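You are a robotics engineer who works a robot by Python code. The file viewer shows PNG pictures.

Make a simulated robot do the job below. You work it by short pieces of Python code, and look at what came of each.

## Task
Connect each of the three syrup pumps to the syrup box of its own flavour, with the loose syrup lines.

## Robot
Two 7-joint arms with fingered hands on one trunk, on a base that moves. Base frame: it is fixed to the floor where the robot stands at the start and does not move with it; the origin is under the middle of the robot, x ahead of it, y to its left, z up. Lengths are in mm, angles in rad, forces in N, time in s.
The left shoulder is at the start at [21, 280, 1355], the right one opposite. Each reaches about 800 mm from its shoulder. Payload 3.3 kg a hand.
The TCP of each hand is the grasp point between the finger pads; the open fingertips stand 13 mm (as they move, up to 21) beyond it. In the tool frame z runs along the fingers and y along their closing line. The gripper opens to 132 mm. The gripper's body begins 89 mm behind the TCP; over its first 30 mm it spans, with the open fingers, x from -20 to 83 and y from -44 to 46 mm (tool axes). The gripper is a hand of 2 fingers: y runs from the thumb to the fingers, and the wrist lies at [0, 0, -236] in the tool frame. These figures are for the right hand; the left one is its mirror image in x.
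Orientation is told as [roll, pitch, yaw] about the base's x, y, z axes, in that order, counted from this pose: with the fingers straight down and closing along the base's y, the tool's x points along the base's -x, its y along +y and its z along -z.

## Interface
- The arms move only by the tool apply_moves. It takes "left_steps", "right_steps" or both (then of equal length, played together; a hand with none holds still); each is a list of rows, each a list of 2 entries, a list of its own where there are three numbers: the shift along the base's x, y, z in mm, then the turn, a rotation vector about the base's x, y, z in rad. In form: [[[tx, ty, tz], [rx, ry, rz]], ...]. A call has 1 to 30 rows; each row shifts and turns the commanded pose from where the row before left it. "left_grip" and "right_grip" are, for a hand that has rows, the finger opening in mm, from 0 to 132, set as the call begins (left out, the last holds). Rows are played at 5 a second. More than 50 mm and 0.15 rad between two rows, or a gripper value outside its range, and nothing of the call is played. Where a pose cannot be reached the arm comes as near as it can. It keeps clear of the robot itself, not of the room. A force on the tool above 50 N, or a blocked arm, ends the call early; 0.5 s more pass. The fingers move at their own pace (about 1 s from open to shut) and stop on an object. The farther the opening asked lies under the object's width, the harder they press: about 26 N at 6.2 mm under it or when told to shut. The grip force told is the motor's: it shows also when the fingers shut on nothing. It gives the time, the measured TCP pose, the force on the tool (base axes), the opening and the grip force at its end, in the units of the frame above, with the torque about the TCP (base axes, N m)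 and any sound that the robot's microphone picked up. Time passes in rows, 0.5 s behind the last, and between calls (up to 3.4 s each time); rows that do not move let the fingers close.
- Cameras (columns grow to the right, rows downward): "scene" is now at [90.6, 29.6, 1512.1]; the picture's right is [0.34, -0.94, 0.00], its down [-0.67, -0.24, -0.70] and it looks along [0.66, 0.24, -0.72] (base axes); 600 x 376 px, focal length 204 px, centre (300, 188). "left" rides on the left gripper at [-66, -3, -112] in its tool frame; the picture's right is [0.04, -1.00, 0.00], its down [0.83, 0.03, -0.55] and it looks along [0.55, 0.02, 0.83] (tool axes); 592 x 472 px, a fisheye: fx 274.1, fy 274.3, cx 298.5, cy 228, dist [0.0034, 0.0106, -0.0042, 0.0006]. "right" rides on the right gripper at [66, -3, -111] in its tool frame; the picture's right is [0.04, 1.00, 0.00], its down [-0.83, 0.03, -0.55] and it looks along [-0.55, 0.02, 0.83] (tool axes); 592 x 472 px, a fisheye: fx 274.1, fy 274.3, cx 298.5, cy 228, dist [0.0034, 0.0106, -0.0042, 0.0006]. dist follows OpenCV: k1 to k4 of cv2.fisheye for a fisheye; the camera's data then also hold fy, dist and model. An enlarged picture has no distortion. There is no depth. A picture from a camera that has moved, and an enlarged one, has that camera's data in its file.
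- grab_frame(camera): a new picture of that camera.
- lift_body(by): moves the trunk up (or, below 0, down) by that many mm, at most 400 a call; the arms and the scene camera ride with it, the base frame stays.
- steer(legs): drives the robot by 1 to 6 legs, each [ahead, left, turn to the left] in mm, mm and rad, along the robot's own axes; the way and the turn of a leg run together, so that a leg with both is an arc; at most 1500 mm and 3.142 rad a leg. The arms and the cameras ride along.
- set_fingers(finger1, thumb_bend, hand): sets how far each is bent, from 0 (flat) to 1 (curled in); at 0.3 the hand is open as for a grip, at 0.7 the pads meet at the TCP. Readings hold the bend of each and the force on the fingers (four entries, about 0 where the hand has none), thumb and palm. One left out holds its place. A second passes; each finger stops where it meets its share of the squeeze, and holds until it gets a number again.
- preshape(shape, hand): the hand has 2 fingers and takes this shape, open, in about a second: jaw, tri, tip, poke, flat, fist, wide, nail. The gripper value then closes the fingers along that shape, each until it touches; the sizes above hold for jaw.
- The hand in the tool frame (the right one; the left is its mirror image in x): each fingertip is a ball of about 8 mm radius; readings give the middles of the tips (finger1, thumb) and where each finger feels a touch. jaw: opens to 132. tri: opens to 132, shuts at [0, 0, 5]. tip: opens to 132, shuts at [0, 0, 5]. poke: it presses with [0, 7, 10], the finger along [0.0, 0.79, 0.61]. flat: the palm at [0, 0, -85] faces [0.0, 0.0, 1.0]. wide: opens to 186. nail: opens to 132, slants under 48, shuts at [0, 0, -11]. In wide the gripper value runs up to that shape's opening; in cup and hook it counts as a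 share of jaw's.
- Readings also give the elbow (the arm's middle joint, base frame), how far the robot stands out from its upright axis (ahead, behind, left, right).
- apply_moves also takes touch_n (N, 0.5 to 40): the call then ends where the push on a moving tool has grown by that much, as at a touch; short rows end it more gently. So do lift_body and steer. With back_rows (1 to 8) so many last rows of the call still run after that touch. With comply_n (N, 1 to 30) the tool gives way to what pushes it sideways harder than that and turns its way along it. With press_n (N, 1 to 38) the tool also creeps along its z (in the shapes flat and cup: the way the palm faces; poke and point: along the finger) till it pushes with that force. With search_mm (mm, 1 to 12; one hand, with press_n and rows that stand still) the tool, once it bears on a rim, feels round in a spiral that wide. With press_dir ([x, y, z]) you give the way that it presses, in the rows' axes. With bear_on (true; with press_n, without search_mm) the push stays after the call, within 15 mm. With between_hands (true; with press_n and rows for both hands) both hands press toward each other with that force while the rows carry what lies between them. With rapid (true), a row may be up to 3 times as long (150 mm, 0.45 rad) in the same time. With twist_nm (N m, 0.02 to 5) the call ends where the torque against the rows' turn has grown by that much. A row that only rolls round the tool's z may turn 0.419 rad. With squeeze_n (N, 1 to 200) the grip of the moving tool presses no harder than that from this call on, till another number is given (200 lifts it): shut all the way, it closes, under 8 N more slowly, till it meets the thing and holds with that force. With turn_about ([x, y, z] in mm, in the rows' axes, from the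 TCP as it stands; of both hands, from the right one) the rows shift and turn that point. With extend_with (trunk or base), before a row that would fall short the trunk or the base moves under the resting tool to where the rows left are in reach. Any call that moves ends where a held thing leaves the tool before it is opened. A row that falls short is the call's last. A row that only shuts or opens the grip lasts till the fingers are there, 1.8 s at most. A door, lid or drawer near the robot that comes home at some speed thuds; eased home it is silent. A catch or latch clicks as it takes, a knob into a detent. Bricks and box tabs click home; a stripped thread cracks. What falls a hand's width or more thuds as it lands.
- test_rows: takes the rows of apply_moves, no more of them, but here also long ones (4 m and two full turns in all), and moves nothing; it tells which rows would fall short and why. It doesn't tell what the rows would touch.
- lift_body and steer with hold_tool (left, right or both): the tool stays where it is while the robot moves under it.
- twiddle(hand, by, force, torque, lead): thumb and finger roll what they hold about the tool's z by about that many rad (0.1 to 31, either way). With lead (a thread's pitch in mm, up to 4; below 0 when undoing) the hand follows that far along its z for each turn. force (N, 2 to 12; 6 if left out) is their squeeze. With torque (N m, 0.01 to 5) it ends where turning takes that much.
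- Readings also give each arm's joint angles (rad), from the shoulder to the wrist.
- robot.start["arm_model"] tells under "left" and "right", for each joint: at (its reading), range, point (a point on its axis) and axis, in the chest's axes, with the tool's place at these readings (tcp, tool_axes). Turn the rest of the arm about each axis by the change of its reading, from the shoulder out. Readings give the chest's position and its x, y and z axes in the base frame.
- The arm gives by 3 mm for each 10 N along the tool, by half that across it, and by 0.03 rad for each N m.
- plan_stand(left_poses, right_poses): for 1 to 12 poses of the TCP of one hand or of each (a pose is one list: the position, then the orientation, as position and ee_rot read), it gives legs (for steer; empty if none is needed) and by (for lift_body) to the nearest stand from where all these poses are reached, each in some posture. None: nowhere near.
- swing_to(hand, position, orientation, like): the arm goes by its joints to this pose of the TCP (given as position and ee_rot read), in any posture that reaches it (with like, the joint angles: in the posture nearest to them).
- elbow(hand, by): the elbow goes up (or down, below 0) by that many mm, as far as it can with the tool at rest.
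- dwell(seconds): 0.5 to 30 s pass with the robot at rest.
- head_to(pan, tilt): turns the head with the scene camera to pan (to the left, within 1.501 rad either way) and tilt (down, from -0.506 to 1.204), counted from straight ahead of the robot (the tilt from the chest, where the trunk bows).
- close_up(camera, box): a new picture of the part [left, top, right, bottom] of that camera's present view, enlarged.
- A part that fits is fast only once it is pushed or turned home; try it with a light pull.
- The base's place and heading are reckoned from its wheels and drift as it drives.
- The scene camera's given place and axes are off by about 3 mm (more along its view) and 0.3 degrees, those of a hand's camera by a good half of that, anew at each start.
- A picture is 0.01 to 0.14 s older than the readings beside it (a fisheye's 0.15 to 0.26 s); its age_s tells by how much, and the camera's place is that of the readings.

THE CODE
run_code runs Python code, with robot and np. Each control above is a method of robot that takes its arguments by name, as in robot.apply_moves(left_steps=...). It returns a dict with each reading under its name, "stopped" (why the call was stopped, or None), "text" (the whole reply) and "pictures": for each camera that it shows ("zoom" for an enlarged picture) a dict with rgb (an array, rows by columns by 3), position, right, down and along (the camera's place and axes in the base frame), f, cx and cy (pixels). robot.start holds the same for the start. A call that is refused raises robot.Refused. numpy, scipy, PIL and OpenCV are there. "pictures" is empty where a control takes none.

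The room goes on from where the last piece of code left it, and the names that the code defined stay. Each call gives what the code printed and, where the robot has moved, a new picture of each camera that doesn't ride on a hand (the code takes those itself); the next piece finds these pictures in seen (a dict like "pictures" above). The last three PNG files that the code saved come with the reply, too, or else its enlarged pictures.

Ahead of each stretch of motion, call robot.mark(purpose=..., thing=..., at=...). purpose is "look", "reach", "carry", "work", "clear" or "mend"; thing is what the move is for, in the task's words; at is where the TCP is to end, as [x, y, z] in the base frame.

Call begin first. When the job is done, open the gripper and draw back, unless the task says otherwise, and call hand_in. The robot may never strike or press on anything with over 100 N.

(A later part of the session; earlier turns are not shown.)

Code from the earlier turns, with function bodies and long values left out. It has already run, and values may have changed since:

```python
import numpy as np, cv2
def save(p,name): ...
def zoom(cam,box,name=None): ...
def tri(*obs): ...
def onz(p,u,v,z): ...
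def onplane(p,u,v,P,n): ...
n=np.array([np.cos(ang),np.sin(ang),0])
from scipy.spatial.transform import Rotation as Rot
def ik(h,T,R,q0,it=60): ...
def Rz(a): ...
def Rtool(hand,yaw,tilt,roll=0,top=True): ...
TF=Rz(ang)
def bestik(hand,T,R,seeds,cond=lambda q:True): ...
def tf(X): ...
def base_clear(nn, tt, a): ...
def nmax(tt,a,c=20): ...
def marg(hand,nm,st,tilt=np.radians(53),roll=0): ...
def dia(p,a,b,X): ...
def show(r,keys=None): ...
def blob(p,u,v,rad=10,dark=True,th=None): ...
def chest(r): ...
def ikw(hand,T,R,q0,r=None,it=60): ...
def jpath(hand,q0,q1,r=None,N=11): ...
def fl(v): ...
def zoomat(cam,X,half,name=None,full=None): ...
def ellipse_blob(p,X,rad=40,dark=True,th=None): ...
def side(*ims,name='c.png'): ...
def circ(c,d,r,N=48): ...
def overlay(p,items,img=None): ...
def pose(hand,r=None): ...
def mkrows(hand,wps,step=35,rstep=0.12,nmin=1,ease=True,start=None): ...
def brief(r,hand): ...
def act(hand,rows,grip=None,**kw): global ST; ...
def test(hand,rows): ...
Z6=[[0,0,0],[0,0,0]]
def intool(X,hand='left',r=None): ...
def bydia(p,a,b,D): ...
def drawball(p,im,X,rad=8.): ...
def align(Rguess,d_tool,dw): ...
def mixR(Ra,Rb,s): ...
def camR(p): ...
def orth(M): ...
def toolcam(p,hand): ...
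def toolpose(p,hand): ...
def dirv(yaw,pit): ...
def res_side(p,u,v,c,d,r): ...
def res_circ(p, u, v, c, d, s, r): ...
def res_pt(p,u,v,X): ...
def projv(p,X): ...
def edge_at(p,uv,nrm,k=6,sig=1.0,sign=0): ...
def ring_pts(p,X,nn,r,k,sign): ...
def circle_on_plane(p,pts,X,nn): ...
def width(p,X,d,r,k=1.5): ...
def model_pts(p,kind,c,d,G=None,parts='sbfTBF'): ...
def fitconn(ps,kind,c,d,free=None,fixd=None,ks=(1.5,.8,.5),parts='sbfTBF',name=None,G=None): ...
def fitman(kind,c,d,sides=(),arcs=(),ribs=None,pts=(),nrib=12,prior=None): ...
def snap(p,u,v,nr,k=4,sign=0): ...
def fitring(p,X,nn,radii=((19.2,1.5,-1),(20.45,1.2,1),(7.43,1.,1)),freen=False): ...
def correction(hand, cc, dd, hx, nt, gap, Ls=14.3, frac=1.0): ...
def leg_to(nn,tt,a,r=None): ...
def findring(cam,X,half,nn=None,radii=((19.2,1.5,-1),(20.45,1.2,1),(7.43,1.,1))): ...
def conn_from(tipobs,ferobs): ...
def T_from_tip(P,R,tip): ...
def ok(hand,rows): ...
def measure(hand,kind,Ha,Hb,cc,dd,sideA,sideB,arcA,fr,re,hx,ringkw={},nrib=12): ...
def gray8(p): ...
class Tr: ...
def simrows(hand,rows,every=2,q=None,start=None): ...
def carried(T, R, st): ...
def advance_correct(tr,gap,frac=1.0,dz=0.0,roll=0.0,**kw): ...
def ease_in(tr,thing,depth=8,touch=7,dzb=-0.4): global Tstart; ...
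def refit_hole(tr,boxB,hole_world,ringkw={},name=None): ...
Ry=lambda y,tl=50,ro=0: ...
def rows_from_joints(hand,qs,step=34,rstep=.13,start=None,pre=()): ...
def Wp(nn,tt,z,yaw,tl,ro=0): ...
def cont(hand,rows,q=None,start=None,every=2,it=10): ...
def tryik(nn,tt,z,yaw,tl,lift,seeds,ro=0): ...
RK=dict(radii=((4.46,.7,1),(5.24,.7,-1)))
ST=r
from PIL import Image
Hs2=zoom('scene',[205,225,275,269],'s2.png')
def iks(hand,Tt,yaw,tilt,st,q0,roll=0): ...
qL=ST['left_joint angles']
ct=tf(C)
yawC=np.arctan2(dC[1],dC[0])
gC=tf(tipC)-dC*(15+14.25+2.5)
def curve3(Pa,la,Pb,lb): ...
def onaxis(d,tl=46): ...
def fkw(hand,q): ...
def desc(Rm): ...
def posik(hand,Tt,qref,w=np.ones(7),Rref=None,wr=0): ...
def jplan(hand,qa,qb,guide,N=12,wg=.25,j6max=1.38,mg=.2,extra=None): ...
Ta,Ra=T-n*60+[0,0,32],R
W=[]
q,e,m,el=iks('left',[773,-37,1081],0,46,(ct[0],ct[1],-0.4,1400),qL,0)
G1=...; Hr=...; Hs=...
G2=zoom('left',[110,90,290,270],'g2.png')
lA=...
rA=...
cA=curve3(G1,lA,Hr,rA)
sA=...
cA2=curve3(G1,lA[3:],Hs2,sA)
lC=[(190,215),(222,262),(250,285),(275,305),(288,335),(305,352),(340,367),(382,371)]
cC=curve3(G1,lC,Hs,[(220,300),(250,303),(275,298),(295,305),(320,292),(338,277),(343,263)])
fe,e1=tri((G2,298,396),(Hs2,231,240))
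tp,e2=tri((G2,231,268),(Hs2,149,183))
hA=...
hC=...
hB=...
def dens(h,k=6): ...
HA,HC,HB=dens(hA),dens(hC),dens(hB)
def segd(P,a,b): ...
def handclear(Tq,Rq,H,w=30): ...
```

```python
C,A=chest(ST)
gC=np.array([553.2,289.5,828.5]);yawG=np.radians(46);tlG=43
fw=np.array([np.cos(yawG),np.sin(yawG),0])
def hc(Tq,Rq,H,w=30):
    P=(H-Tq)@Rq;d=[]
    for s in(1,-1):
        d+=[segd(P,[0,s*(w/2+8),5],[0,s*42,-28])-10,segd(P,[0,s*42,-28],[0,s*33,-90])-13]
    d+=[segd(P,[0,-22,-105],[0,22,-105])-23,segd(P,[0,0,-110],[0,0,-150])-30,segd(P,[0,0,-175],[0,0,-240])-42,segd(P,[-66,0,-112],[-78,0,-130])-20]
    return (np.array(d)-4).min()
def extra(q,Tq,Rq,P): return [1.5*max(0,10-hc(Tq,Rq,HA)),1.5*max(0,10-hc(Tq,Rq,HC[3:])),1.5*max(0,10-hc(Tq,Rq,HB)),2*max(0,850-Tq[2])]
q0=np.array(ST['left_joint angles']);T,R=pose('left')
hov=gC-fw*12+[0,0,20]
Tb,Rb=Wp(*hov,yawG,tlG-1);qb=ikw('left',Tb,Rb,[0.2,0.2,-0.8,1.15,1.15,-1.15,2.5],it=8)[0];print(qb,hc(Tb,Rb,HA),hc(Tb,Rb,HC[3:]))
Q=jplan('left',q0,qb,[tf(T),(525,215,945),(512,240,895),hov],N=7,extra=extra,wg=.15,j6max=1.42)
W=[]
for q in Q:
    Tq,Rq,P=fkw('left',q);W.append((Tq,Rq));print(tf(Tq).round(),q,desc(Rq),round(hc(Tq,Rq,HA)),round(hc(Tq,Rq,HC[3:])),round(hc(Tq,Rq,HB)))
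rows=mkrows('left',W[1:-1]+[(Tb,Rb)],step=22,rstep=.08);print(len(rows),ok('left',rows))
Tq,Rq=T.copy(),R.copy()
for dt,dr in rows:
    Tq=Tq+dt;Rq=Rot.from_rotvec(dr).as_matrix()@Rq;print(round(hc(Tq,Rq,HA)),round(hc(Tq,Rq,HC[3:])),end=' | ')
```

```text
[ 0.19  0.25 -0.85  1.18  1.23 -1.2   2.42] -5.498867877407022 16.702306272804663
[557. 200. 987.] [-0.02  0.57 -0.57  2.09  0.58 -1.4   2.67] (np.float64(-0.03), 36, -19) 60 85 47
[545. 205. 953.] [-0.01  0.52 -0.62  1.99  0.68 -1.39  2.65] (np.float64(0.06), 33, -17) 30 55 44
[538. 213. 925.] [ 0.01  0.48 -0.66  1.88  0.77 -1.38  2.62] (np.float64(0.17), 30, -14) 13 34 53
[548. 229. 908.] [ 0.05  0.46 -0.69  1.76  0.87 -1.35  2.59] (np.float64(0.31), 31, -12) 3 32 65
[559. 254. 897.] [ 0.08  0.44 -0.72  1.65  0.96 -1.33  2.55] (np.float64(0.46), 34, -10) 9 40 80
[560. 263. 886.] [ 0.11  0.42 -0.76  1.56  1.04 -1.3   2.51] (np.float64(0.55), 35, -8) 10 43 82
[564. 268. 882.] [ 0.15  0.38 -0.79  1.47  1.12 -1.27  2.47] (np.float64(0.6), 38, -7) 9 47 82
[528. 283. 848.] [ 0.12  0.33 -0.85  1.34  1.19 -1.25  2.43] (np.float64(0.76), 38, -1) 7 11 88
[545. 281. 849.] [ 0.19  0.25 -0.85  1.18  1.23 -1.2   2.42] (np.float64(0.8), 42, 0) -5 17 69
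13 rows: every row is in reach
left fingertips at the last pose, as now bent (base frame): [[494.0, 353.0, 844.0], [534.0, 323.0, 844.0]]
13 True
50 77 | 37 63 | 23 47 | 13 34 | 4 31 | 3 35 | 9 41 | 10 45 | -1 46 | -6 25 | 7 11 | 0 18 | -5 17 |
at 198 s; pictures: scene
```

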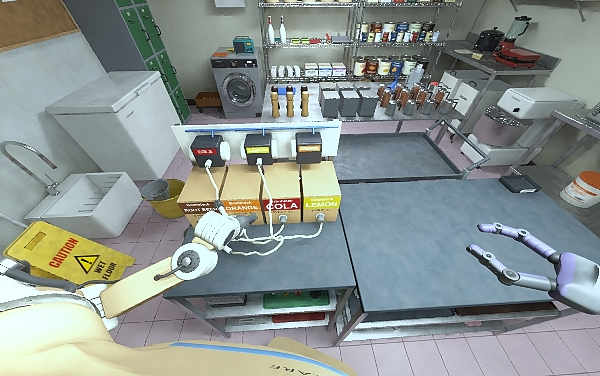

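```python
hov=gC-fw*17+[0,0,20]
def oriq(q): return fkw('left',q)[1]
ws=[]
for p,qr in [((530,208,948),[-0.05,.5,-.62,2.0,.75,-1.39,2.6]),((514,228,908),[-0.02,.43,-.68,1.8,.93,-1.36,2.52]),((520,254,873),[.06,.35,-.76,1.52,1.1,-1.3,2.46])]:
    q=posik('left',np.array(p,float),np.array(qr));Tq,Rq,P=fkw('left',q);ws.append((TF@np.array(p,float),Rq));print(p,q,desc(Rq))
Tb,Rb=Wp(*hov,yawG,tlG-1)
rows=mkrows('left',ws+[(Tb,Rb)],step=22,rstep=.08);print(len(rows),ok('left',rows))
Tq,Rq=T.copy(),R.copy()
for dt,dr in rows:
    Tq=Tq+dt;Rq=Rot.from_rotvec(dr).as_matrix()@Rq;print(tf(Tq).round(),round(hc(Tq,Rq,HA)),round(hc(Tq,Rq,HC[3:])))
```

```text
(530, 208, 948) [-0.07  0.51 -0.62  2.02  0.76 -1.35  2.6 ] (np.float64(0.02), 33, -18)
(514, 228, 908) [-0.05  0.45 -0.67  1.88  0.95 -1.35  2.52] (np.float64(0.23), 29, -14)
(520, 254, 873) [ 0.05  0.37 -0.75  1.61  1.14 -1.33  2.46] (np.float64(0.57), 31, -8)
12 rows: every row is in reach
left fingertips at the last pose, as now bent (base frame): [[491.0, 349.0, 844.0], [531.0, 319.0, 844.0]]
12 True
[552. 202. 978.] 51 76
[541. 204. 964.] 40 61
[530. 208. 948.] 32 46
[520. 215. 930.] 30 34
[514. 226. 912.] 16 24
[515. 236. 895.] 7 18
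[518. 248. 880.] 4 12
[521. 258. 869.] -3 9
[527. 265. 860.] -2 12
[533. 272. 853.] -2 17
[539. 276. 849.] -2 16
[541. 277. 848.] -3 14
at 198 s; pictures: scene
```

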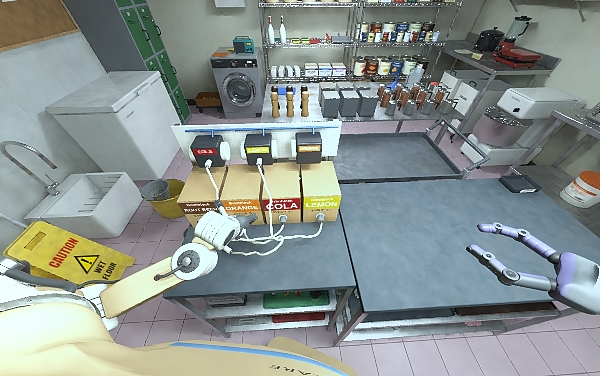

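```python
ws2=[ws[0],(ws[1][0]+TF@[-3,2,0],ws[1][1]),(ws[2][0]+TF@[-5,4,0],ws[2][1]),(Tb,Rb)]
rows=mkrows('left',ws2,step=22,rstep=.08)
if ok('left',rows):
    r=act('left',rows,grip=31)
    G1=robot.grab_frame(camera='left')['pictures']['left'];save(G1,'g1.png')
    G2=zoom('left',[228,110,368,270],'g2.png')
    Hr=zoomat('right',TF@np.array([550,260,870.]),40,'r.png')
```

```text
12 rows: every row is in reach
left fingertips at the last pose, as now bent (base frame): [[491.0, 350.0, 844.0], [530.0, 319.0, 844.0]]
{'stopped': None, 'time': 200.7, 'left_position': [509.0, 330.7, 847.7], 'left_ee_rot': [-0.003, -0.734, 0.906], 'left_contact_force': [0.5, -0.1, -0.2], 'left_wrist_torque': [-0.03, -0.01, -0.02], 'left_width': 31.4, 'left_gripper_force': 0.0, 'left_fingertips': [[0.9, 24.4, 4.2], [-0.1, -23.9, 5.5]], 'left_finger forces': [0.0, 0.1, 0.0, 0.1, 0.0, 0.1], 'left_joint angles': [0.255, 0.356, -1.094, 1.229, 1.169, -1.363, 2.649]}
  >> left joints allow a turn about the tool's z of: [6.283, -1.047]
at 201 s; pictures: scene, g1.png, g2.png, r.png
```

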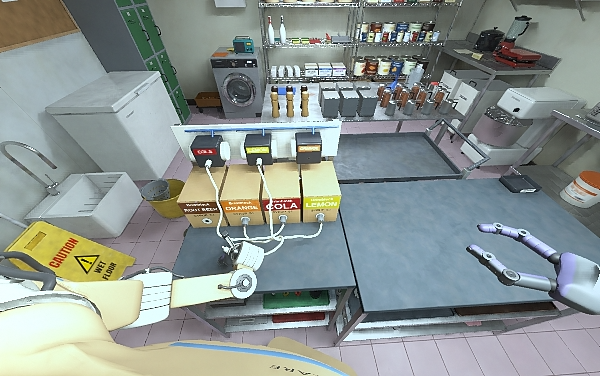

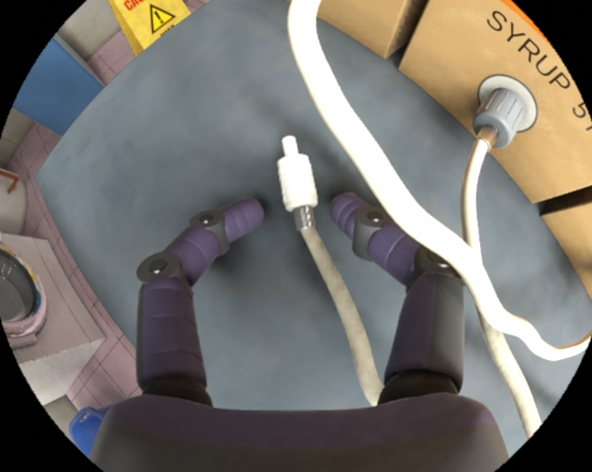

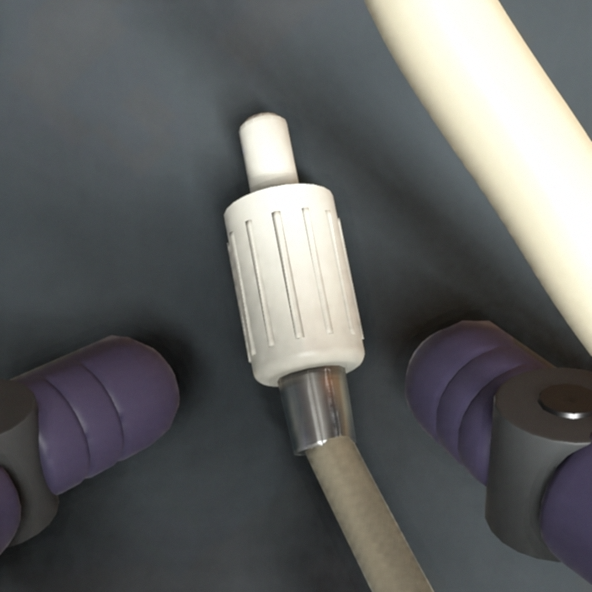

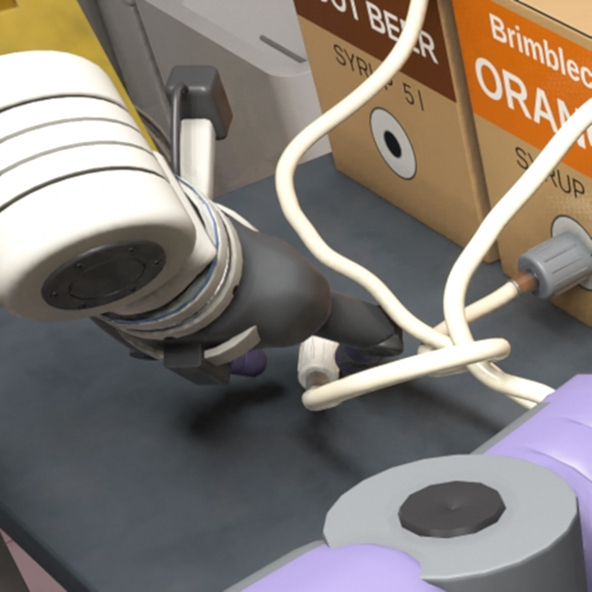

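```python
T,R=pose('left')
tp=onz(G2,263,124,827.5);fe=onz(G2,324,440,830.5);print(tf(tp),tf(fe),np.linalg.norm(tp-fe))
bc=onz(G2,294,292,828.5);print('body centre',tf(bc))
d=tf(tp)-tf(fe);yawC=np.arctan2(d[1],d[0]);print(np.degrees(yawC))
w=np.linalg.norm(onz(G2,234,295,828.5)-onz(G2,351,274,828.5));print('dia',w)
d[2]=0;d/=np.linalg.norm(d);print(tf(tp)-d*29.25,tf(fe)+d*26.75,tf(T))
Rg=Wp(0,0,0,np.radians(50),44)[1]
print('ball mid rel TCP',TF.T@Rg@[0,0,3.5])
```

```text
[572.34 316.13 827.5 ] [540.53 271.3  830.5 ] 55.04510869131197
body centre [554.82 291.81 828.5 ]
54.64854795781755
dia 19.2513151028082
[555.41 292.28 827.5 ] [556.01 293.12 830.5 ] [540.85 275.54 847.7 ]
ball mid rel TCP [ 1.56  1.86 -2.52]
at 201 s; pictures: none, as the robot has not moved
```

```python
Tg,Rg=Wp(552.3,288.4,831.3,np.radians(50),44)
rows=mkrows('left',[(Tg+[0,0,7],Rg)],step=9,rstep=.04,ease=False)+[[[0,0,-2.5],[0,0,0]]]*2+[[[0,0,-2.0],[0,0,0]]]
if ok('left',rows):
    r=act('left',rows,touch_n=2)
    T,R=pose('left');print(tf(T),[tf(T+R@np.array(p)) for p in r['left_fingertips']])
    G2=zoom('left',[228,130,368,290],'g2.png')
```

```text
6 rows: every row is in reach
left fingertips at the last pose, as now bent (base frame): [[501.0, 362.0, 828.0], [540.0, 335.0, 828.0]]
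{'stopped': "stopped in row 6 (left hand): the force on the tool changed by as much as was asked; the commanded pose now lies on the row's line, as far along as the tool got", 'time': 202.9, 'left_position': [517.6, 345.4, 833.7], 'left_ee_rot': [0.002, -0.764, 0.98], 'left_contact_force': [-0.1, -0.5, 1.0], 'left_wrist_torque': [-0.01, -0.01, 0.02], 'left_width': 31.1, 'left_gripper_force': 0.0, 'left_fingertips': [[0.9, 24.4, 4.2], [-0.1, -23.9, 5.5]], 'left_finger forces': [0.1, 0.1, 0.0, 0.0, 0.9, 0.1], 'left_joint angles': [0.239, 0.236, -0.901, 1.031, 1.115, -1.216, 2.63]}
  >> left joints allow a turn about the tool's z of: [6.283, -1.047]
  >> stopped in row 6 (left hand): the force on the tool changed by as much as was asked; the commanded pose now lies on the row's line, as far along as the tool got
[550.94 289.26 833.7 ] [array([533.63, 306.61, 830.08]), array([571.79, 276.95, 829.76])]
at 203 s; pictures: scene, g2.png
```

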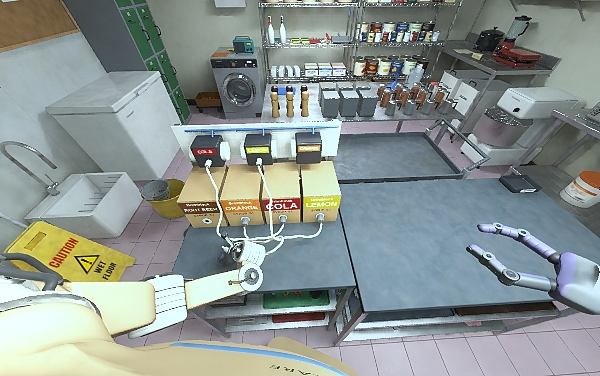

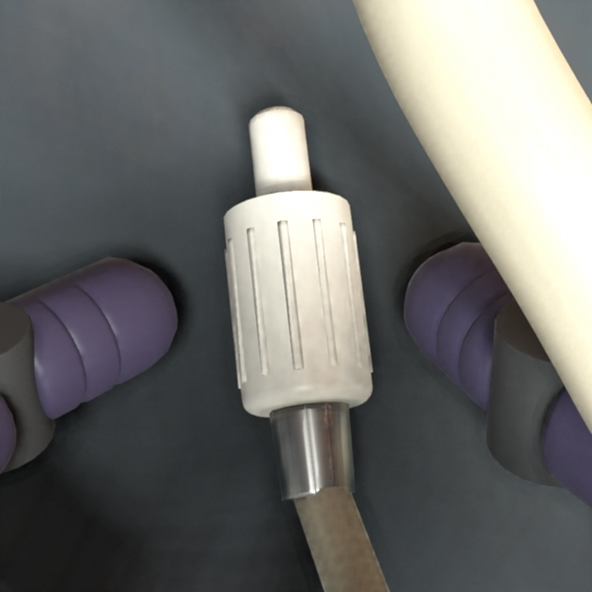

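```python
r=act('left',[Z6],grip=0)
G2=zoom('left',[228,130,368,290],'g2.png')
Hr=zoomat('right',TF@np.array([550,260,870.]),40,'r.png')
```

```text
{'stopped': None, 'time': 205.1, 'left_position': [518.1, 345.6, 833.6], 'left_ee_rot': [0.004, -0.764, 0.98], 'left_contact_force': [-0.5, -0.6, 0.8], 'left_wrist_torque': [0.03, 0.03, -0.01], 'left_width': 13.9, 'left_gripper_force': 12.1, 'left_fingertips': [[0.2, 14.7, 5.0], [0.5, -14.7, 3.6]], 'left_finger forces': [11.1, 0.1, 0.1, 0.1, 10.6, 0.0], 'left_joint angles': [0.241, 0.236, -0.899, 1.028, 1.112, -1.215, 2.632]}
  >> left joints allow a turn about the tool's z of: [6.283, -1.047]
at 205 s; pictures: scene, g2.png, r.png
```

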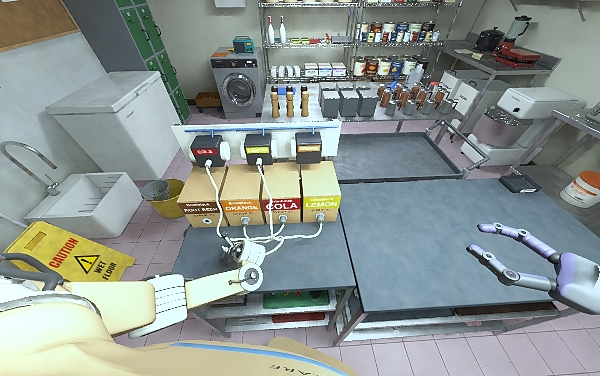

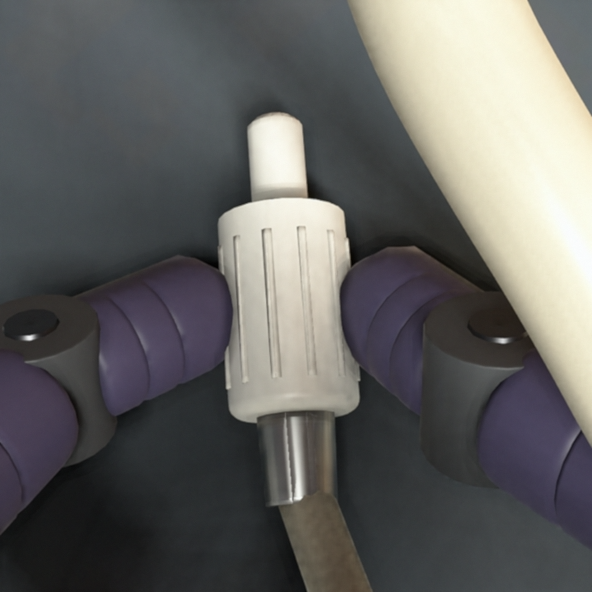

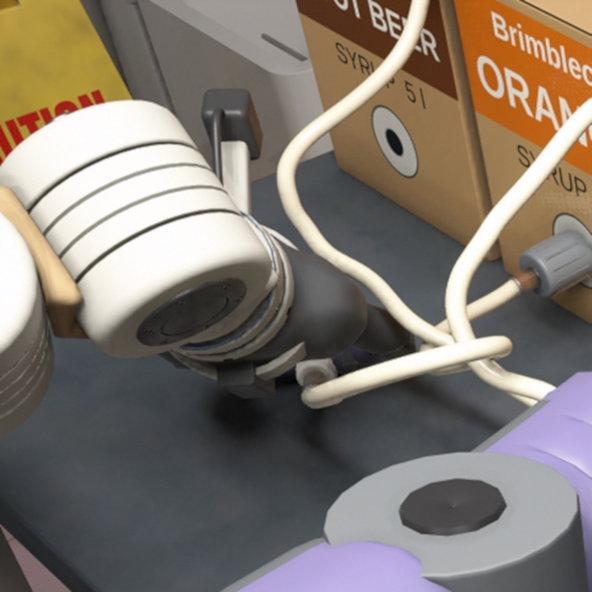

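```python
C,A=chest(ST);T,R=pose('left');q0=np.array(ST['left_joint angles'])
PPo=TF@np.array([790.6,-35.5,1078.])
Tb,Rb=Wp(733,-35.5,1084,0,45,0)
qb=ikw('left',Tb,Rb,[0.9,-0.05,-0.7,0.9,0.35,-1.1,2.3],it=8)[0];print(qb)
up=[(Wp(533,274,850,yawG,41)),(TF@np.array([512,256,873.]),ws[2][1]),(TF@np.array([504,230,908.]),ws[1][1]),(TF@np.array([515,205,955.]),ws[0][1])]
qa=np.array([-0.07,0.53,-0.62,2.06,0.76,-1.38,2.6]);qa=ikw('left',*up[-1],qa,it=8)[0];print(qa)
Q=jplan('left',qa,qb,[(515,205,955),(550,185,1035),(600,130,1090),(660,40,1105),(705,-20,1092),(733,-35.5,1084)],N=7,wg=.5,j6max=1.38)
W=[]
for q in Q:
    Tq,Rq,P=fkw('left',q);W.append((Tq,Rq));print(tf(Tq).round(),q,desc(Rq),round(hc(Tq,Rq,HA,14)),round(hc(Tq,Rq,HB,14)),'el',tf(P[3]).round())
rowsA=mkrows('left',up+W[1:-1]+[(Tb,Rb)],step=28,rstep=.1);print(len(rowsA),ok('left',rowsA))
Tq,Rq=T.copy(),R.copy();dt_=R.T@TF@np.array([np.cos(.93),np.sin(.93),0])
for dt,dr in rowsA:
    Tq=Tq+dt;Rq=Rot.from_rotvec(dr).as_matrix()@Rq;a_=Tq+Rq@[0,0,5];b_=a_+Rq@dt_*32
    print(tf(Tq).round(),round(hc(Tq,Rq,HA,14)),round(hc(Tq,Rq,HB,14)),'plug',round(segd(HA,a_,b_).min()),round(segd(HB,a_,b_).min()),tf(b_).round())
```

```text
[ 0.88 -0.03 -0.78  0.98  0.4  -1.26  2.26]
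[ 0.03  0.66 -0.88  2.08  0.88 -1.41  2.74]
[515. 205. 955.] [ 0.03  0.66 -0.88  2.08  0.88 -1.41  2.74] (np.float64(0.02), 33, -18) 49 52 el [ 280.  429. 1160.]
[ 546.  186. 1005.] [ 0.08  0.69 -0.83  2.17  0.86 -1.38  2.68] (np.float64(-0.12), 39, -24) 86 51 el [ 292.  430. 1165.]
[ 586.  148. 1065.] [ 0.18  0.64 -0.79  2.2   0.82 -1.35  2.62] (np.float64(-0.23), 48, -31) 150 53 el [ 312.  411. 1164.]
[ 614.  109. 1093.] [ 0.28  0.55 -0.78  2.12  0.77 -1.33  2.56] (np.float64(-0.27), 52, -32) 188 55 el [ 330.  379. 1159.]
[ 641.   69. 1101.] [ 0.39  0.43 -0.78  1.97  0.7  -1.32  2.5 ] (np.float64(-0.28), 53, -29) 211 61 el [ 346.  338. 1157.]
[ 668.   29. 1102.] [ 0.51  0.31 -0.78  1.76  0.62 -1.3   2.44] (np.float64(-0.26), 53, -25) 234 72 el [ 364.  292. 1164.]
[ 693.   -4. 1096.] [ 0.63  0.19 -0.79  1.52  0.55 -1.29  2.38] (np.float64(-0.2), 51, -17) 250 90 el [ 378.  249. 1179.]
[ 716.  -26. 1089.] [ 0.76  0.08 -0.79  1.26  0.48 -1.27  2.32] (np.float64(-0.12), 48, -9) 267 110 el [ 391.  208. 1202.]
[ 733.  -35. 1084.] [ 0.88 -0.03 -0.78  0.98  0.4  -1.26  2.26] (np.float64(0.0), 45, 0) 282 124 el [ 400.  172. 1232.]
25 rows: every row is in reach
left fingertips at the last pose, as now bent (base frame): [[735.0, 57.0, 1080.0], [737.0, 28.0, 1081.0]]
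25 True
[543. 282. 841.] -1 65 plug 76 219 [565. 310. 837.]
[530. 272. 852.] 2 75 plug 65 204 [554. 298. 846.]
[521. 265. 861.] 2 87 plug 60 194 [544. 291. 852.]
[514. 259. 869.] 5 90 plug 55 184 [537. 284. 858.]
[508. 248. 884.] 16 89 plug 44 168 [533. 270. 870.]
[504. 232. 904.] 23 78 plug 27 145 [530. 252. 890.]
[506. 219. 926.] 34 62 plug 20 123 [534. 237. 912.]
[513. 207. 950.] 47 53 plug 37 103 [542. 223. 937.]
[524. 198. 973.] 59 51 plug 62 90 [554. 213. 961.]
[539. 190. 995.] 76 53 plug 88 82 [570. 203. 983.]
[ 553.  180. 1016.] 97 49 plug 115 74 [ 585.  193. 1006.]
[ 566.  169. 1037.] 121 47 plug 143 68 [ 598.  180. 1028.]
[ 579.  155. 1057.] 140 51 plug 167 65 [ 612.  165. 1049.]
[ 592.  140. 1073.] 159 55 plug 190 60 [ 626.  149. 1067.]
[ 606.  121. 1088.] 179 56 plug 214 58 [ 640.  129. 1083.]
[ 620.  100. 1096.] 194 55 plug 230 62 [ 655.  107. 1092.]
[ 635.   78. 1100.] 207 58 plug 244 74 [ 670.   84. 1097.]
[ 650.   55. 1101.] 219 65 plug 256 90 [ 685.   61. 1099.]
[ 666.   33. 1102.] 231 70 plug 268 110 [ 701.   38. 1101.]
[ 682.   11. 1099.] 243 81 plug 280 131 [ 717.   15. 1098.]
[ 697.   -8. 1094.] 253 94 plug 291 148 [ 733.   -5. 1093.]
[ 712.  -23. 1090.] 264 107 plug 301 162 [ 747.  -20. 1088.]
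[ 724.  -31. 1087.] 274 116 plug 308 172 [ 759.  -29. 1085.]
[ 730.  -35. 1085.] 280 122 plug 311 176 [ 766.  -33. 1082.]
[ 733.  -36. 1084.] 282 124 plug 312 177 [ 768.  -34. 1081.]
at 205 s; pictures: scene
```

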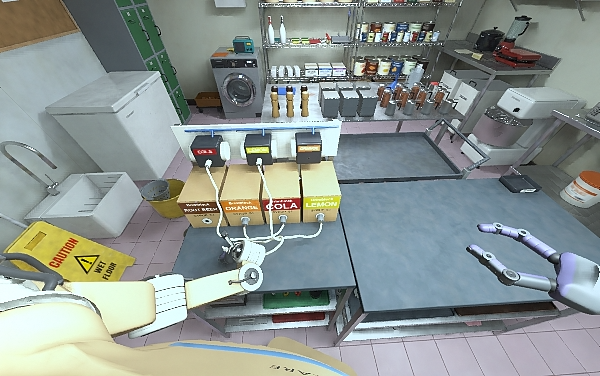

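```python
rows=mkrows('left',up+W[1:5],step=26,rstep=.09)
if ok('left',rows):
    robot.mark(purpose='carry',thing='white end of the orange line to the ORANGE pump',at=fl(Tb))
    r=act('left',rows)
    G1=robot.grab_frame(camera='left')['pictures']['left'];save(G1,'g1.png')
    Hs=zoom('scene',[190,150,350,270],'s.png')
    Hr=zoomat('right',TF@np.array([600,90,970.]),110,'r.png')
```

```text
20 rows: every row is in reach
left fingertips at the last pose, as now bent (base frame): [[631.0, 148.0, 1090.0], [637.0, 124.0, 1105.0]]
{'stopped': None, 'time': 210.2, 'left_position': [631.0, 135.2, 1101.1], 'left_ee_rot': [-0.695, -0.687, 0.739], 'left_contact_force': [0.1, -0.6, -0.6], 'left_wrist_torque': [-0.02, 0.01, 0.0], 'left_width': 14.0, 'left_gripper_force': 11.5, 'left_fingertips': [[0.7, 14.4, 5.4], [0.5, -14.7, 3.6]], 'left_finger forces': [10.1, 0.0, 0.1, 0.0, 10.0, 0.0], 'left_joint angles': [0.377, 0.367, -0.759, 1.967, 0.864, -1.299, 2.285]}
  >> left joints allow a turn about the tool's z of: [6.283, -1.396]
at 210 s; pictures: scene, g1.png, s.png, r.png
```

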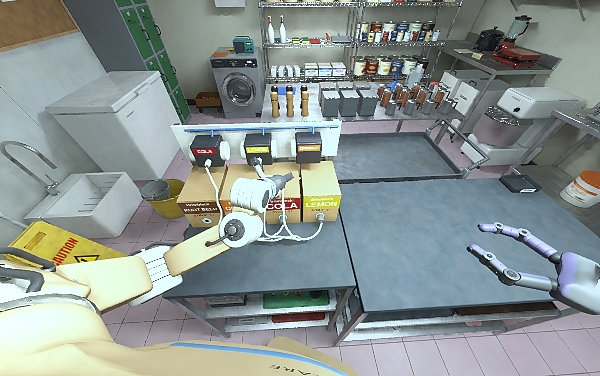

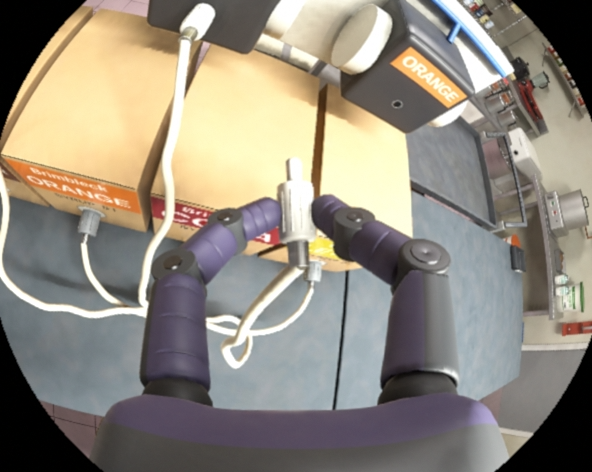

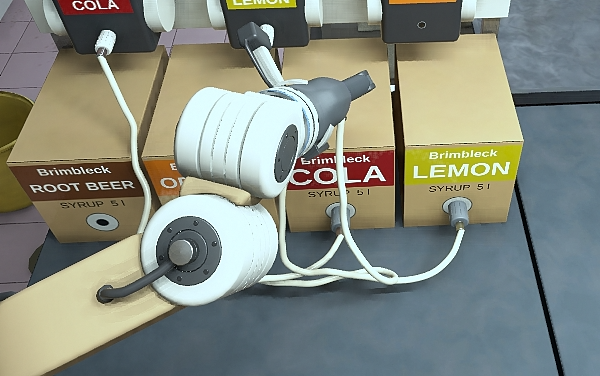

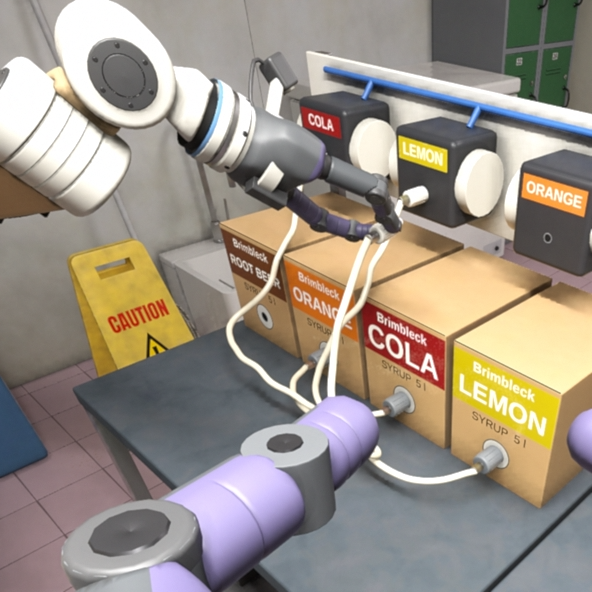

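```python
Hs2=zoom('scene',[255,215,315,253],'s2.png')
G2=zoom('left',[130,270,290,400],'g2.png')
G3=zoom('left',[60,220,220,350],'g3.png')
```

```text
at 210 s; pictures: s2.png, g2.png, g3.png
```

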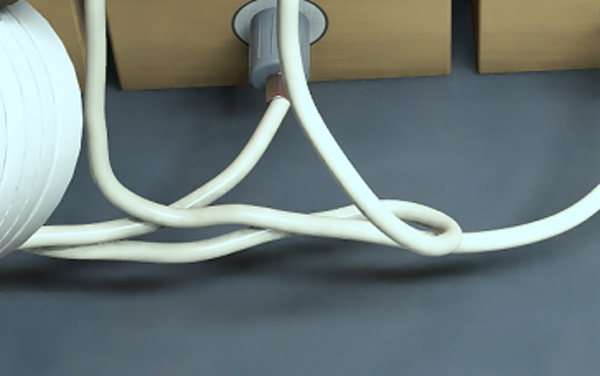

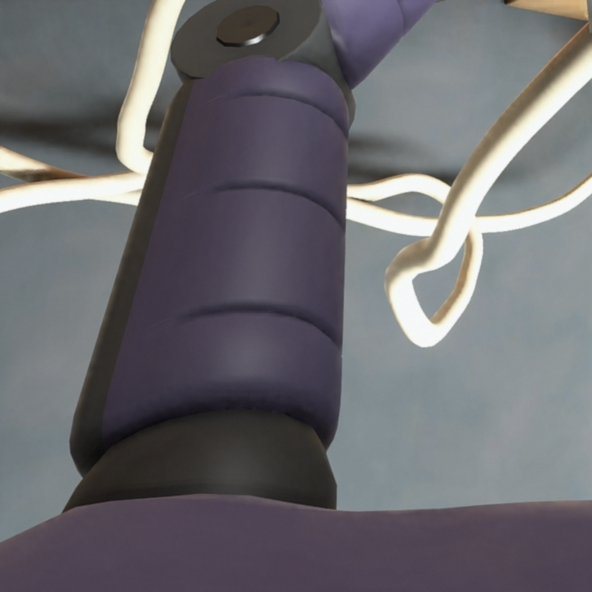

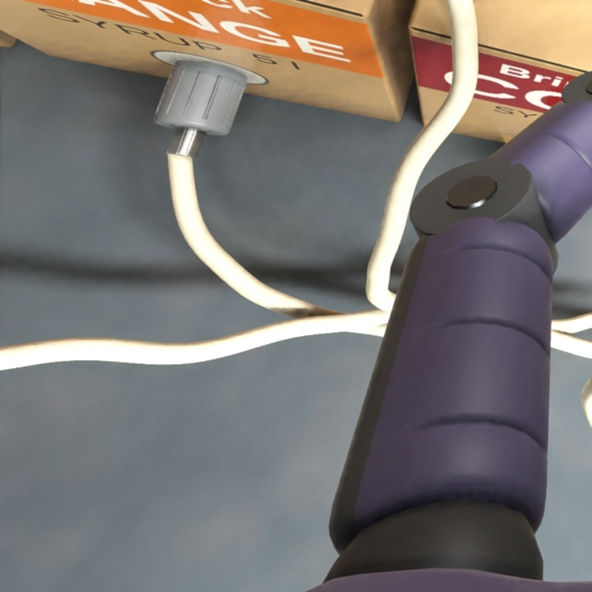

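```python
rows=mkrows('left',W[5:-1]+[(Tb-n*2,Rb)],step=20,rstep=.08)
if ok('left',rows):
    r=act('left',rows)
    H1=zoom('left',[248,150,348,270],'h1.png');H3=zoom('left',[258,100,338,180],'h3.png')
    Hs=zoom('scene',[190,130,360,270],'s.png')
```

```text
11 rows: every row is in reach
left fingertips at the last pose, as now bent (base frame): [[732.0, 56.0, 1080.0], [734.0, 28.0, 1081.0]]
{'stopped': None, 'time': 212.9, 'left_position': [730.1, 41.2, 1084.2], 'left_ee_rot': [0.008, -0.786, 0.104], 'left_contact_force': [-0.3, 0.0, -1.1], 'left_wrist_torque': [-0.02, 0.0, -0.05], 'left_width': 14.3, 'left_gripper_force': 11.7, 'left_fingertips': [[0.4, 13.9, 4.0], [0.5, -14.7, 3.6]], 'left_finger forces': [10.9, 0.0, 0.0, 0.0, 11.0, 0.0], 'left_joint angles': [0.869, -0.045, -0.785, 0.995, 0.527, -1.274, 2.149]}
  >> left joints allow a turn about the tool's z of: [6.283, -1.047]
at 213 s; pictures: scene, h1.png, h3.png, s.png
```

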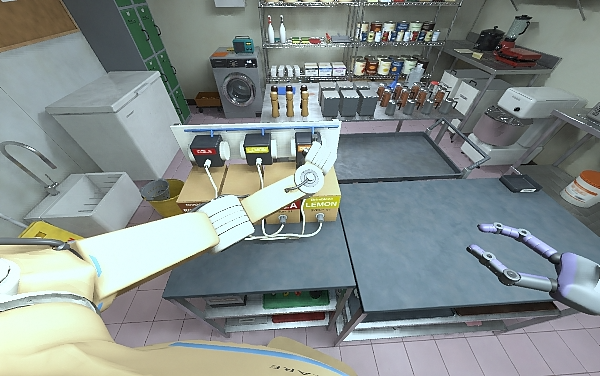

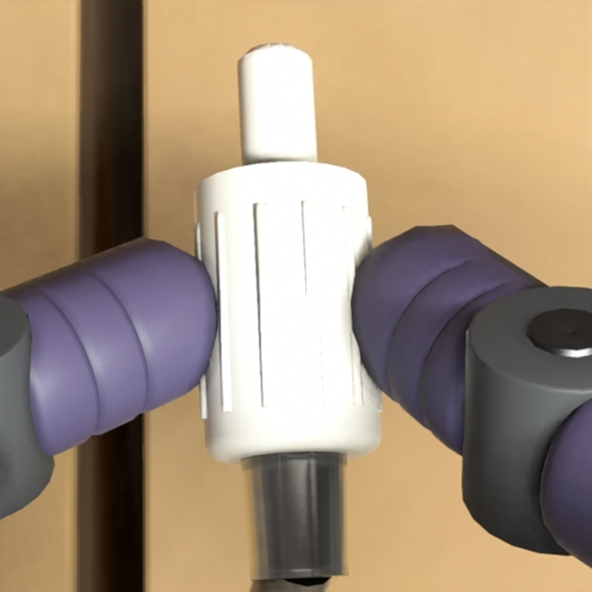

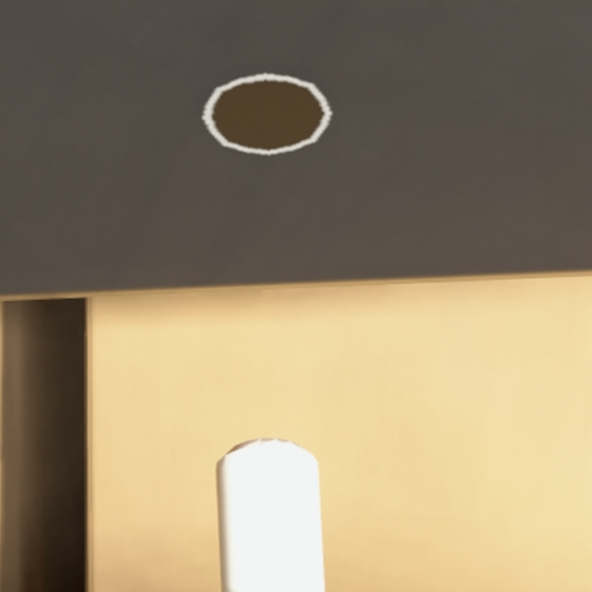

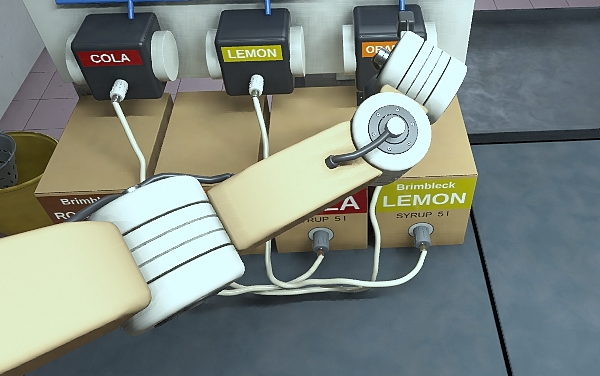

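```python
T,R=pose('left')
dd0=np.array([-0.8,0,0.6]);cc0=np.array([0,0,5.])+dd0*15
sideA=[(239,75,4),(241,140,4),(313,75,4),(316,140,4),(196,200,9),(205,435,9),(368,195,9),(381,430,9)]
sideB=[(217,480,4),(220,570,4),(320,480,4),(324,570,4)]
arcA=[(210,176),(232,167),(330,164),(352,171)]
fr=[(-1.5,220,212),(-.5,261,203),(.5,307,202),(1.5,349,206)]
re=[(-1.5,227,410),(-.5,266,404),(.5,317,403),(1.5,359,405)]
X0=onplane(toolcam(H3,'left'),267,114,R.T@(PPo-T),R.T@n)
cc,dd,hx,nt=measure('left','w',H1,H3,cc0,dd0,sideA,sideB,arcA,fr,re,X0,ringkw=RK)
print(T+R@X0,tf(T+R@hx))
Hr=zoomat('right',T+n*15,25,'r.png')
Hr2=zoomat('right',TF@np.array([650,0,990.]),110,'r2.png')
im=Image.fromarray(H1['rgb'][170:440,170:410]);a=np.array(im).astype(float);a=np.clip((a-200)*4.5,0,255).astype(np.uint8);Image.fromarray(a).resize((720,810),Image.BICUBIC).save('e.png')
```

```text
conn [-6.91  1.68 15.68] [-0.74  0.02  0.67] [  0.02  -4.22 -24.33] maxres 0.31
yaw err deg 1.2 pitch deg 2.9
hole tool [-39.24   1.14  46.59] world [ 790.3    48.95 1079.03] 0.072
tip->hole (n,t,z) [29.73 -0.69  0.26]
[ 789.82   48.91 1079.89] [ 791.08  -34.08 1079.05]
at 213 s; pictures: r.png, r2.png, e.png
```

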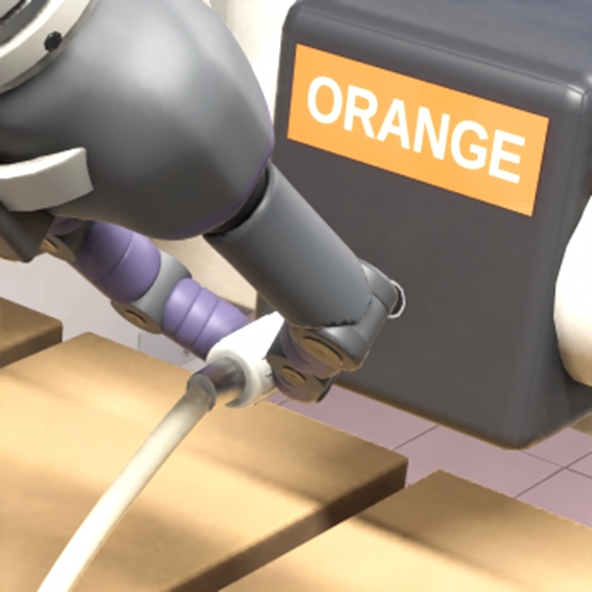

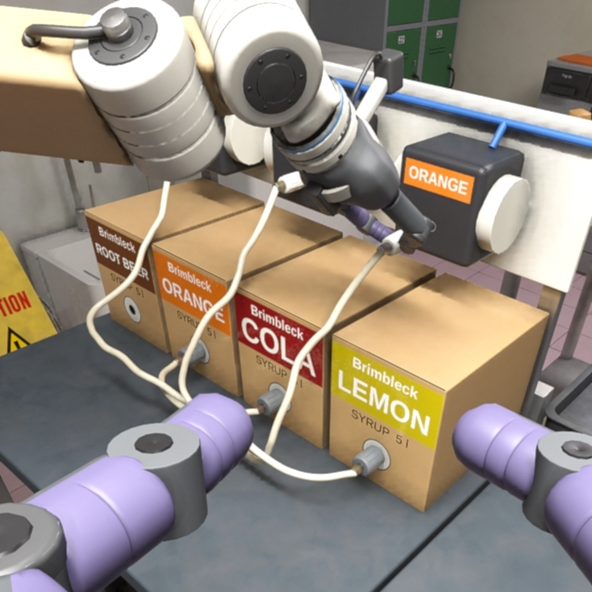

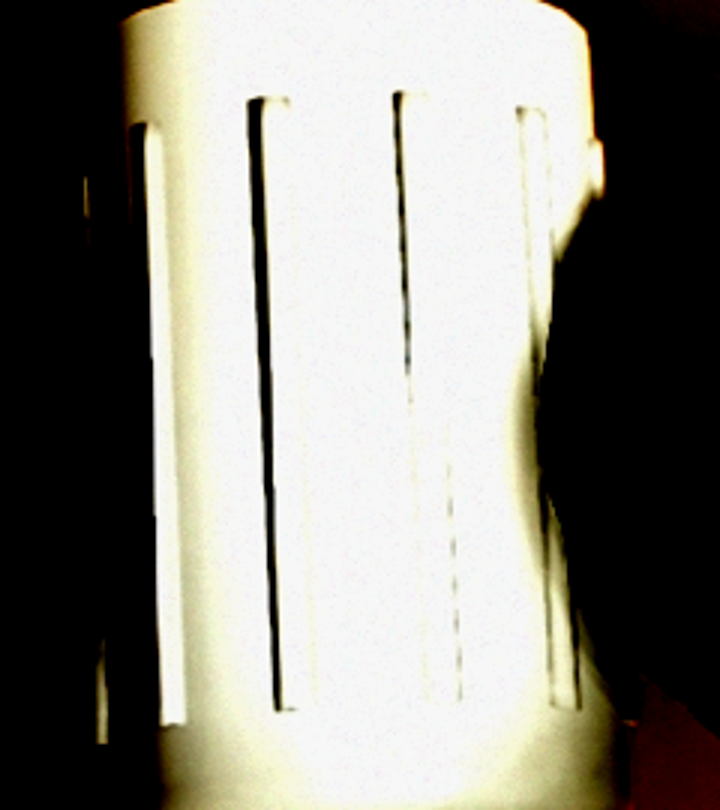

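```python
tr=Tr('left','w',H1,fr,re,cc,dd,boxA=[248,150,348,270]);tr.hx,tr.nt=hx,nt
Pw=T+R@hx
rows=advance_correct(tr,6.5,1.0,dz=0.0,step=9,rstep=.07)
print(len(rows))
if ok('left',rows):
    r=act('left',rows)
    BX=[258,112,338,192]
    tr.step(BX,Pw,fit_hole=False);refit_hole(tr,BX,Pw,RK,name='b.png')
    Hr=zoomat('right',Pw-n*12,25,'r.png')
    Ha=zoom('left',[248,150,348,270],'h1.png')
```

```text
shift [23.51 -0.02  1.83] tilt 42.1
5
5 rows: every row is in reach
left fingertips at the last pose, as now bent (base frame): [[755.0, 58.0, 1082.0], [757.0, 31.0, 1082.0]]
{'stopped': None, 'time': 215.0, 'left_position': [753.3, 43.6, 1085.1], 'left_ee_rot': [-0.004, -0.732, 0.094], 'left_contact_force': [-0.1, -0.2, -0.6], 'left_wrist_torque': [-0.01, 0.0, 0.0], 'left_width': 14.4, 'left_gripper_force': 11.6, 'left_fingertips': [[0.4, 13.9, 4.0], [0.5, -14.7, 3.6]], 'left_finger forces': [10.3, 0.0, 0.0, 0.0, 10.2, 0.0], 'left_joint angles': [0.939, -0.091, -0.623, 0.836, 0.391, -1.206, 2.129]}
  >> left joints allow a turn about the tool's z of: [6.283, -1.047]
conn [-7.3   1.46 15.15] [-0.75  0.02  0.67] [  0.03  -4.35 -20.64] res 0.035 12.66 yaw 0.5 pitch 0.1 hole [ 790.3    49.01 1079.05] 0 tip->hole [6.78 0.12 0.32]
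hole [ 790.19   49.12 1077.34] 0.074 tip->hole [ 6.68  0.24 -1.39]
at 215 s; pictures: scene, b.png, r.png, h1.png
```

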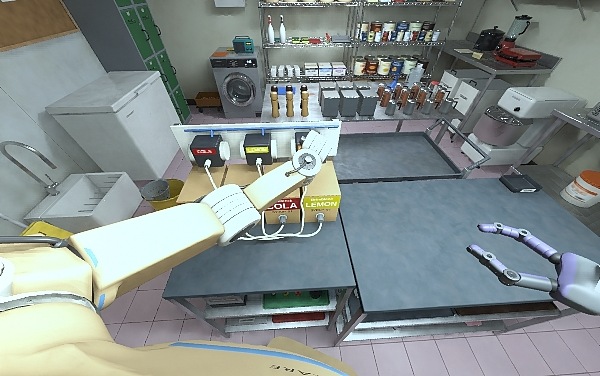

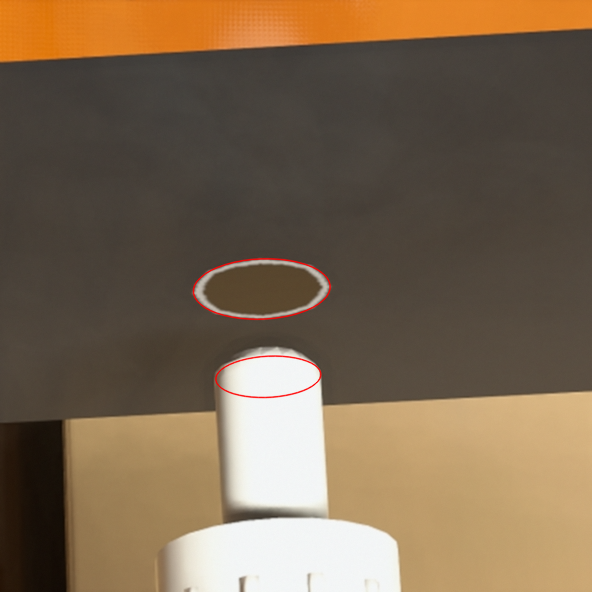

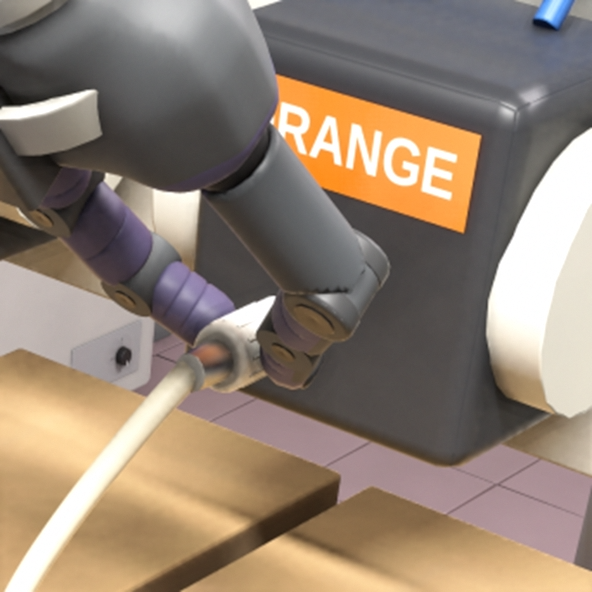

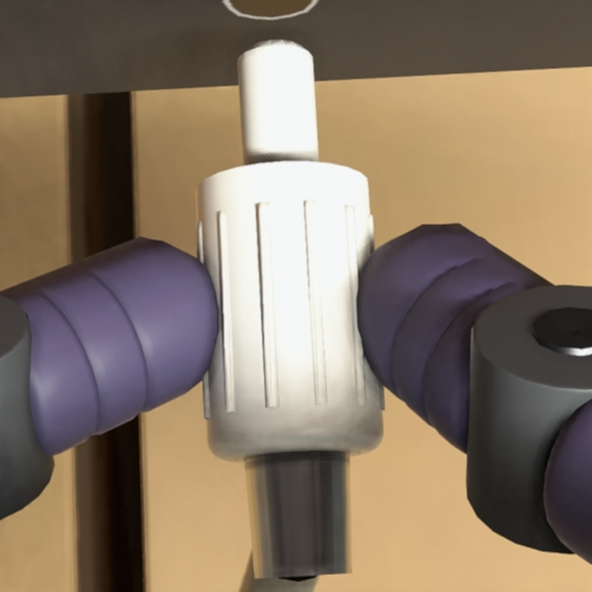

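```python
T,R=pose('left');Hb=zoom('left',BX)
sideA=[(239,75,4),(242,140,4),(314,75,4),(317,140,4),(198,200,9),(208,435,9),(369,195,9),(383,430,9)]
sideB=[(217,400,4),(221,490,4),(323,400,4),(327,490,4)]
arcA=[(212,175),(234,167),(330,163),(354,171)]
fr=[(-1.5,221,212),(-.5,263,203),(.5,309,201),(1.5,350,205)]
re=[(-1.5,230,410),(-.5,272,405),(.5,321,403),(1.5,362,404)]
cc,dd,hx,nt=measure('left','w',Ha,Hb,tr.cc,tr.dd,sideA,sideB,arcA,fr,re,tr.hx,ringkw=RK)
Rq=orth(R+toolpose(Ha,'left')[1]);dw=TF.T@Rq@dd
tr.cc,tr.dd,tr.hx,tr.nt=cc,dd,hx,nt;tr.off=TF.T@Rq@(hx-cc-dd*15);tr.yaw,tr.pitch=np.degrees(np.arctan2(dw[1],dw[0])),np.degrees(np.arcsin(dw[2]))
print(tr.off,tr.yaw,tr.pitch, test('left',[[fl(n*25),[0,0,0]]])['text'][:100])
```

```text
conn [-7.07  1.53 15.93] [-0.76  0.02  0.65] [  0.03  -4.21 -24.36] maxres 0.17
yaw err deg 0.6 pitch deg 1.2
hole tool [-22.53   2.13  30.63] world [ 790.18   49.12 1077.36] 0.076
tip->hole (n,t,z) [ 6.34  0.17 -0.92]
1 rows: every row is in reach
left fingertips at the last pose, as now bent (base frame): [[780.0, 61.0, 1082.0], [782.0, 33.0, 1082.0]]
[ 6.34  0.17 -0.92] 0.5617372001484844 1.1886020578820915 every row is in reach
left fingertips at the last pose, as now bent (base frame): [[780.0, 61.0, 108
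at 215 s; pictures: scene, 579_zoom.png
```

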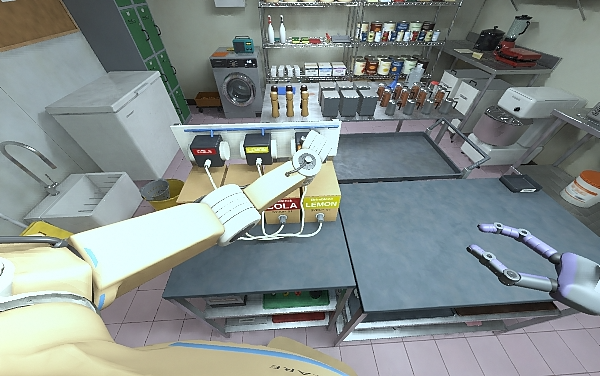

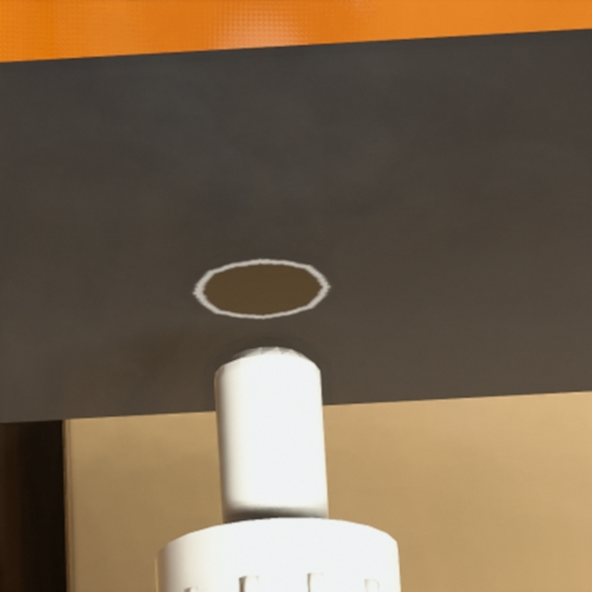

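```python
dep,r=ease_in(tr,'white end of the orange line into the ORANGE pump',dzb=-0.3,touch=6)
Hb=zoom('left',BX,'b.png');Hr=zoomat('right',Pw-n*12,25,'r.png')
```

```text
{'stopped': None, 'time': 217.1, 'left_position': [765.6, 46.2, 1086.1], 'left_ee_rot': [-0.002, -0.73, 0.092], 'left_contact_force': [-4.6, -1.0, -1.3], 'left_wrist_torque': [0.02, 0.03, -0.06], 'left_width': 15.1, 'left_gripper_force': 26.1, 'left_fingertips': [[0.4, 13.9, 4.0], [-0.2, -12.7, 3.8]], 'left_finger forces': [19.5, 0.0, 0.1, 0.0, 20.6, 0.0], 'left_joint angles': [0.99, -0.113, -0.578, 0.712, 0.34, -1.136, 2.143]}
  >> left joints allow a turn about the tool's z of: [6.283, -1.222]
moved [12.5  1.3  1. ] depth 6.2 F [-4.68 -0.51 -1.3 ]
at 217 s; pictures: scene, b.png, r.png
```

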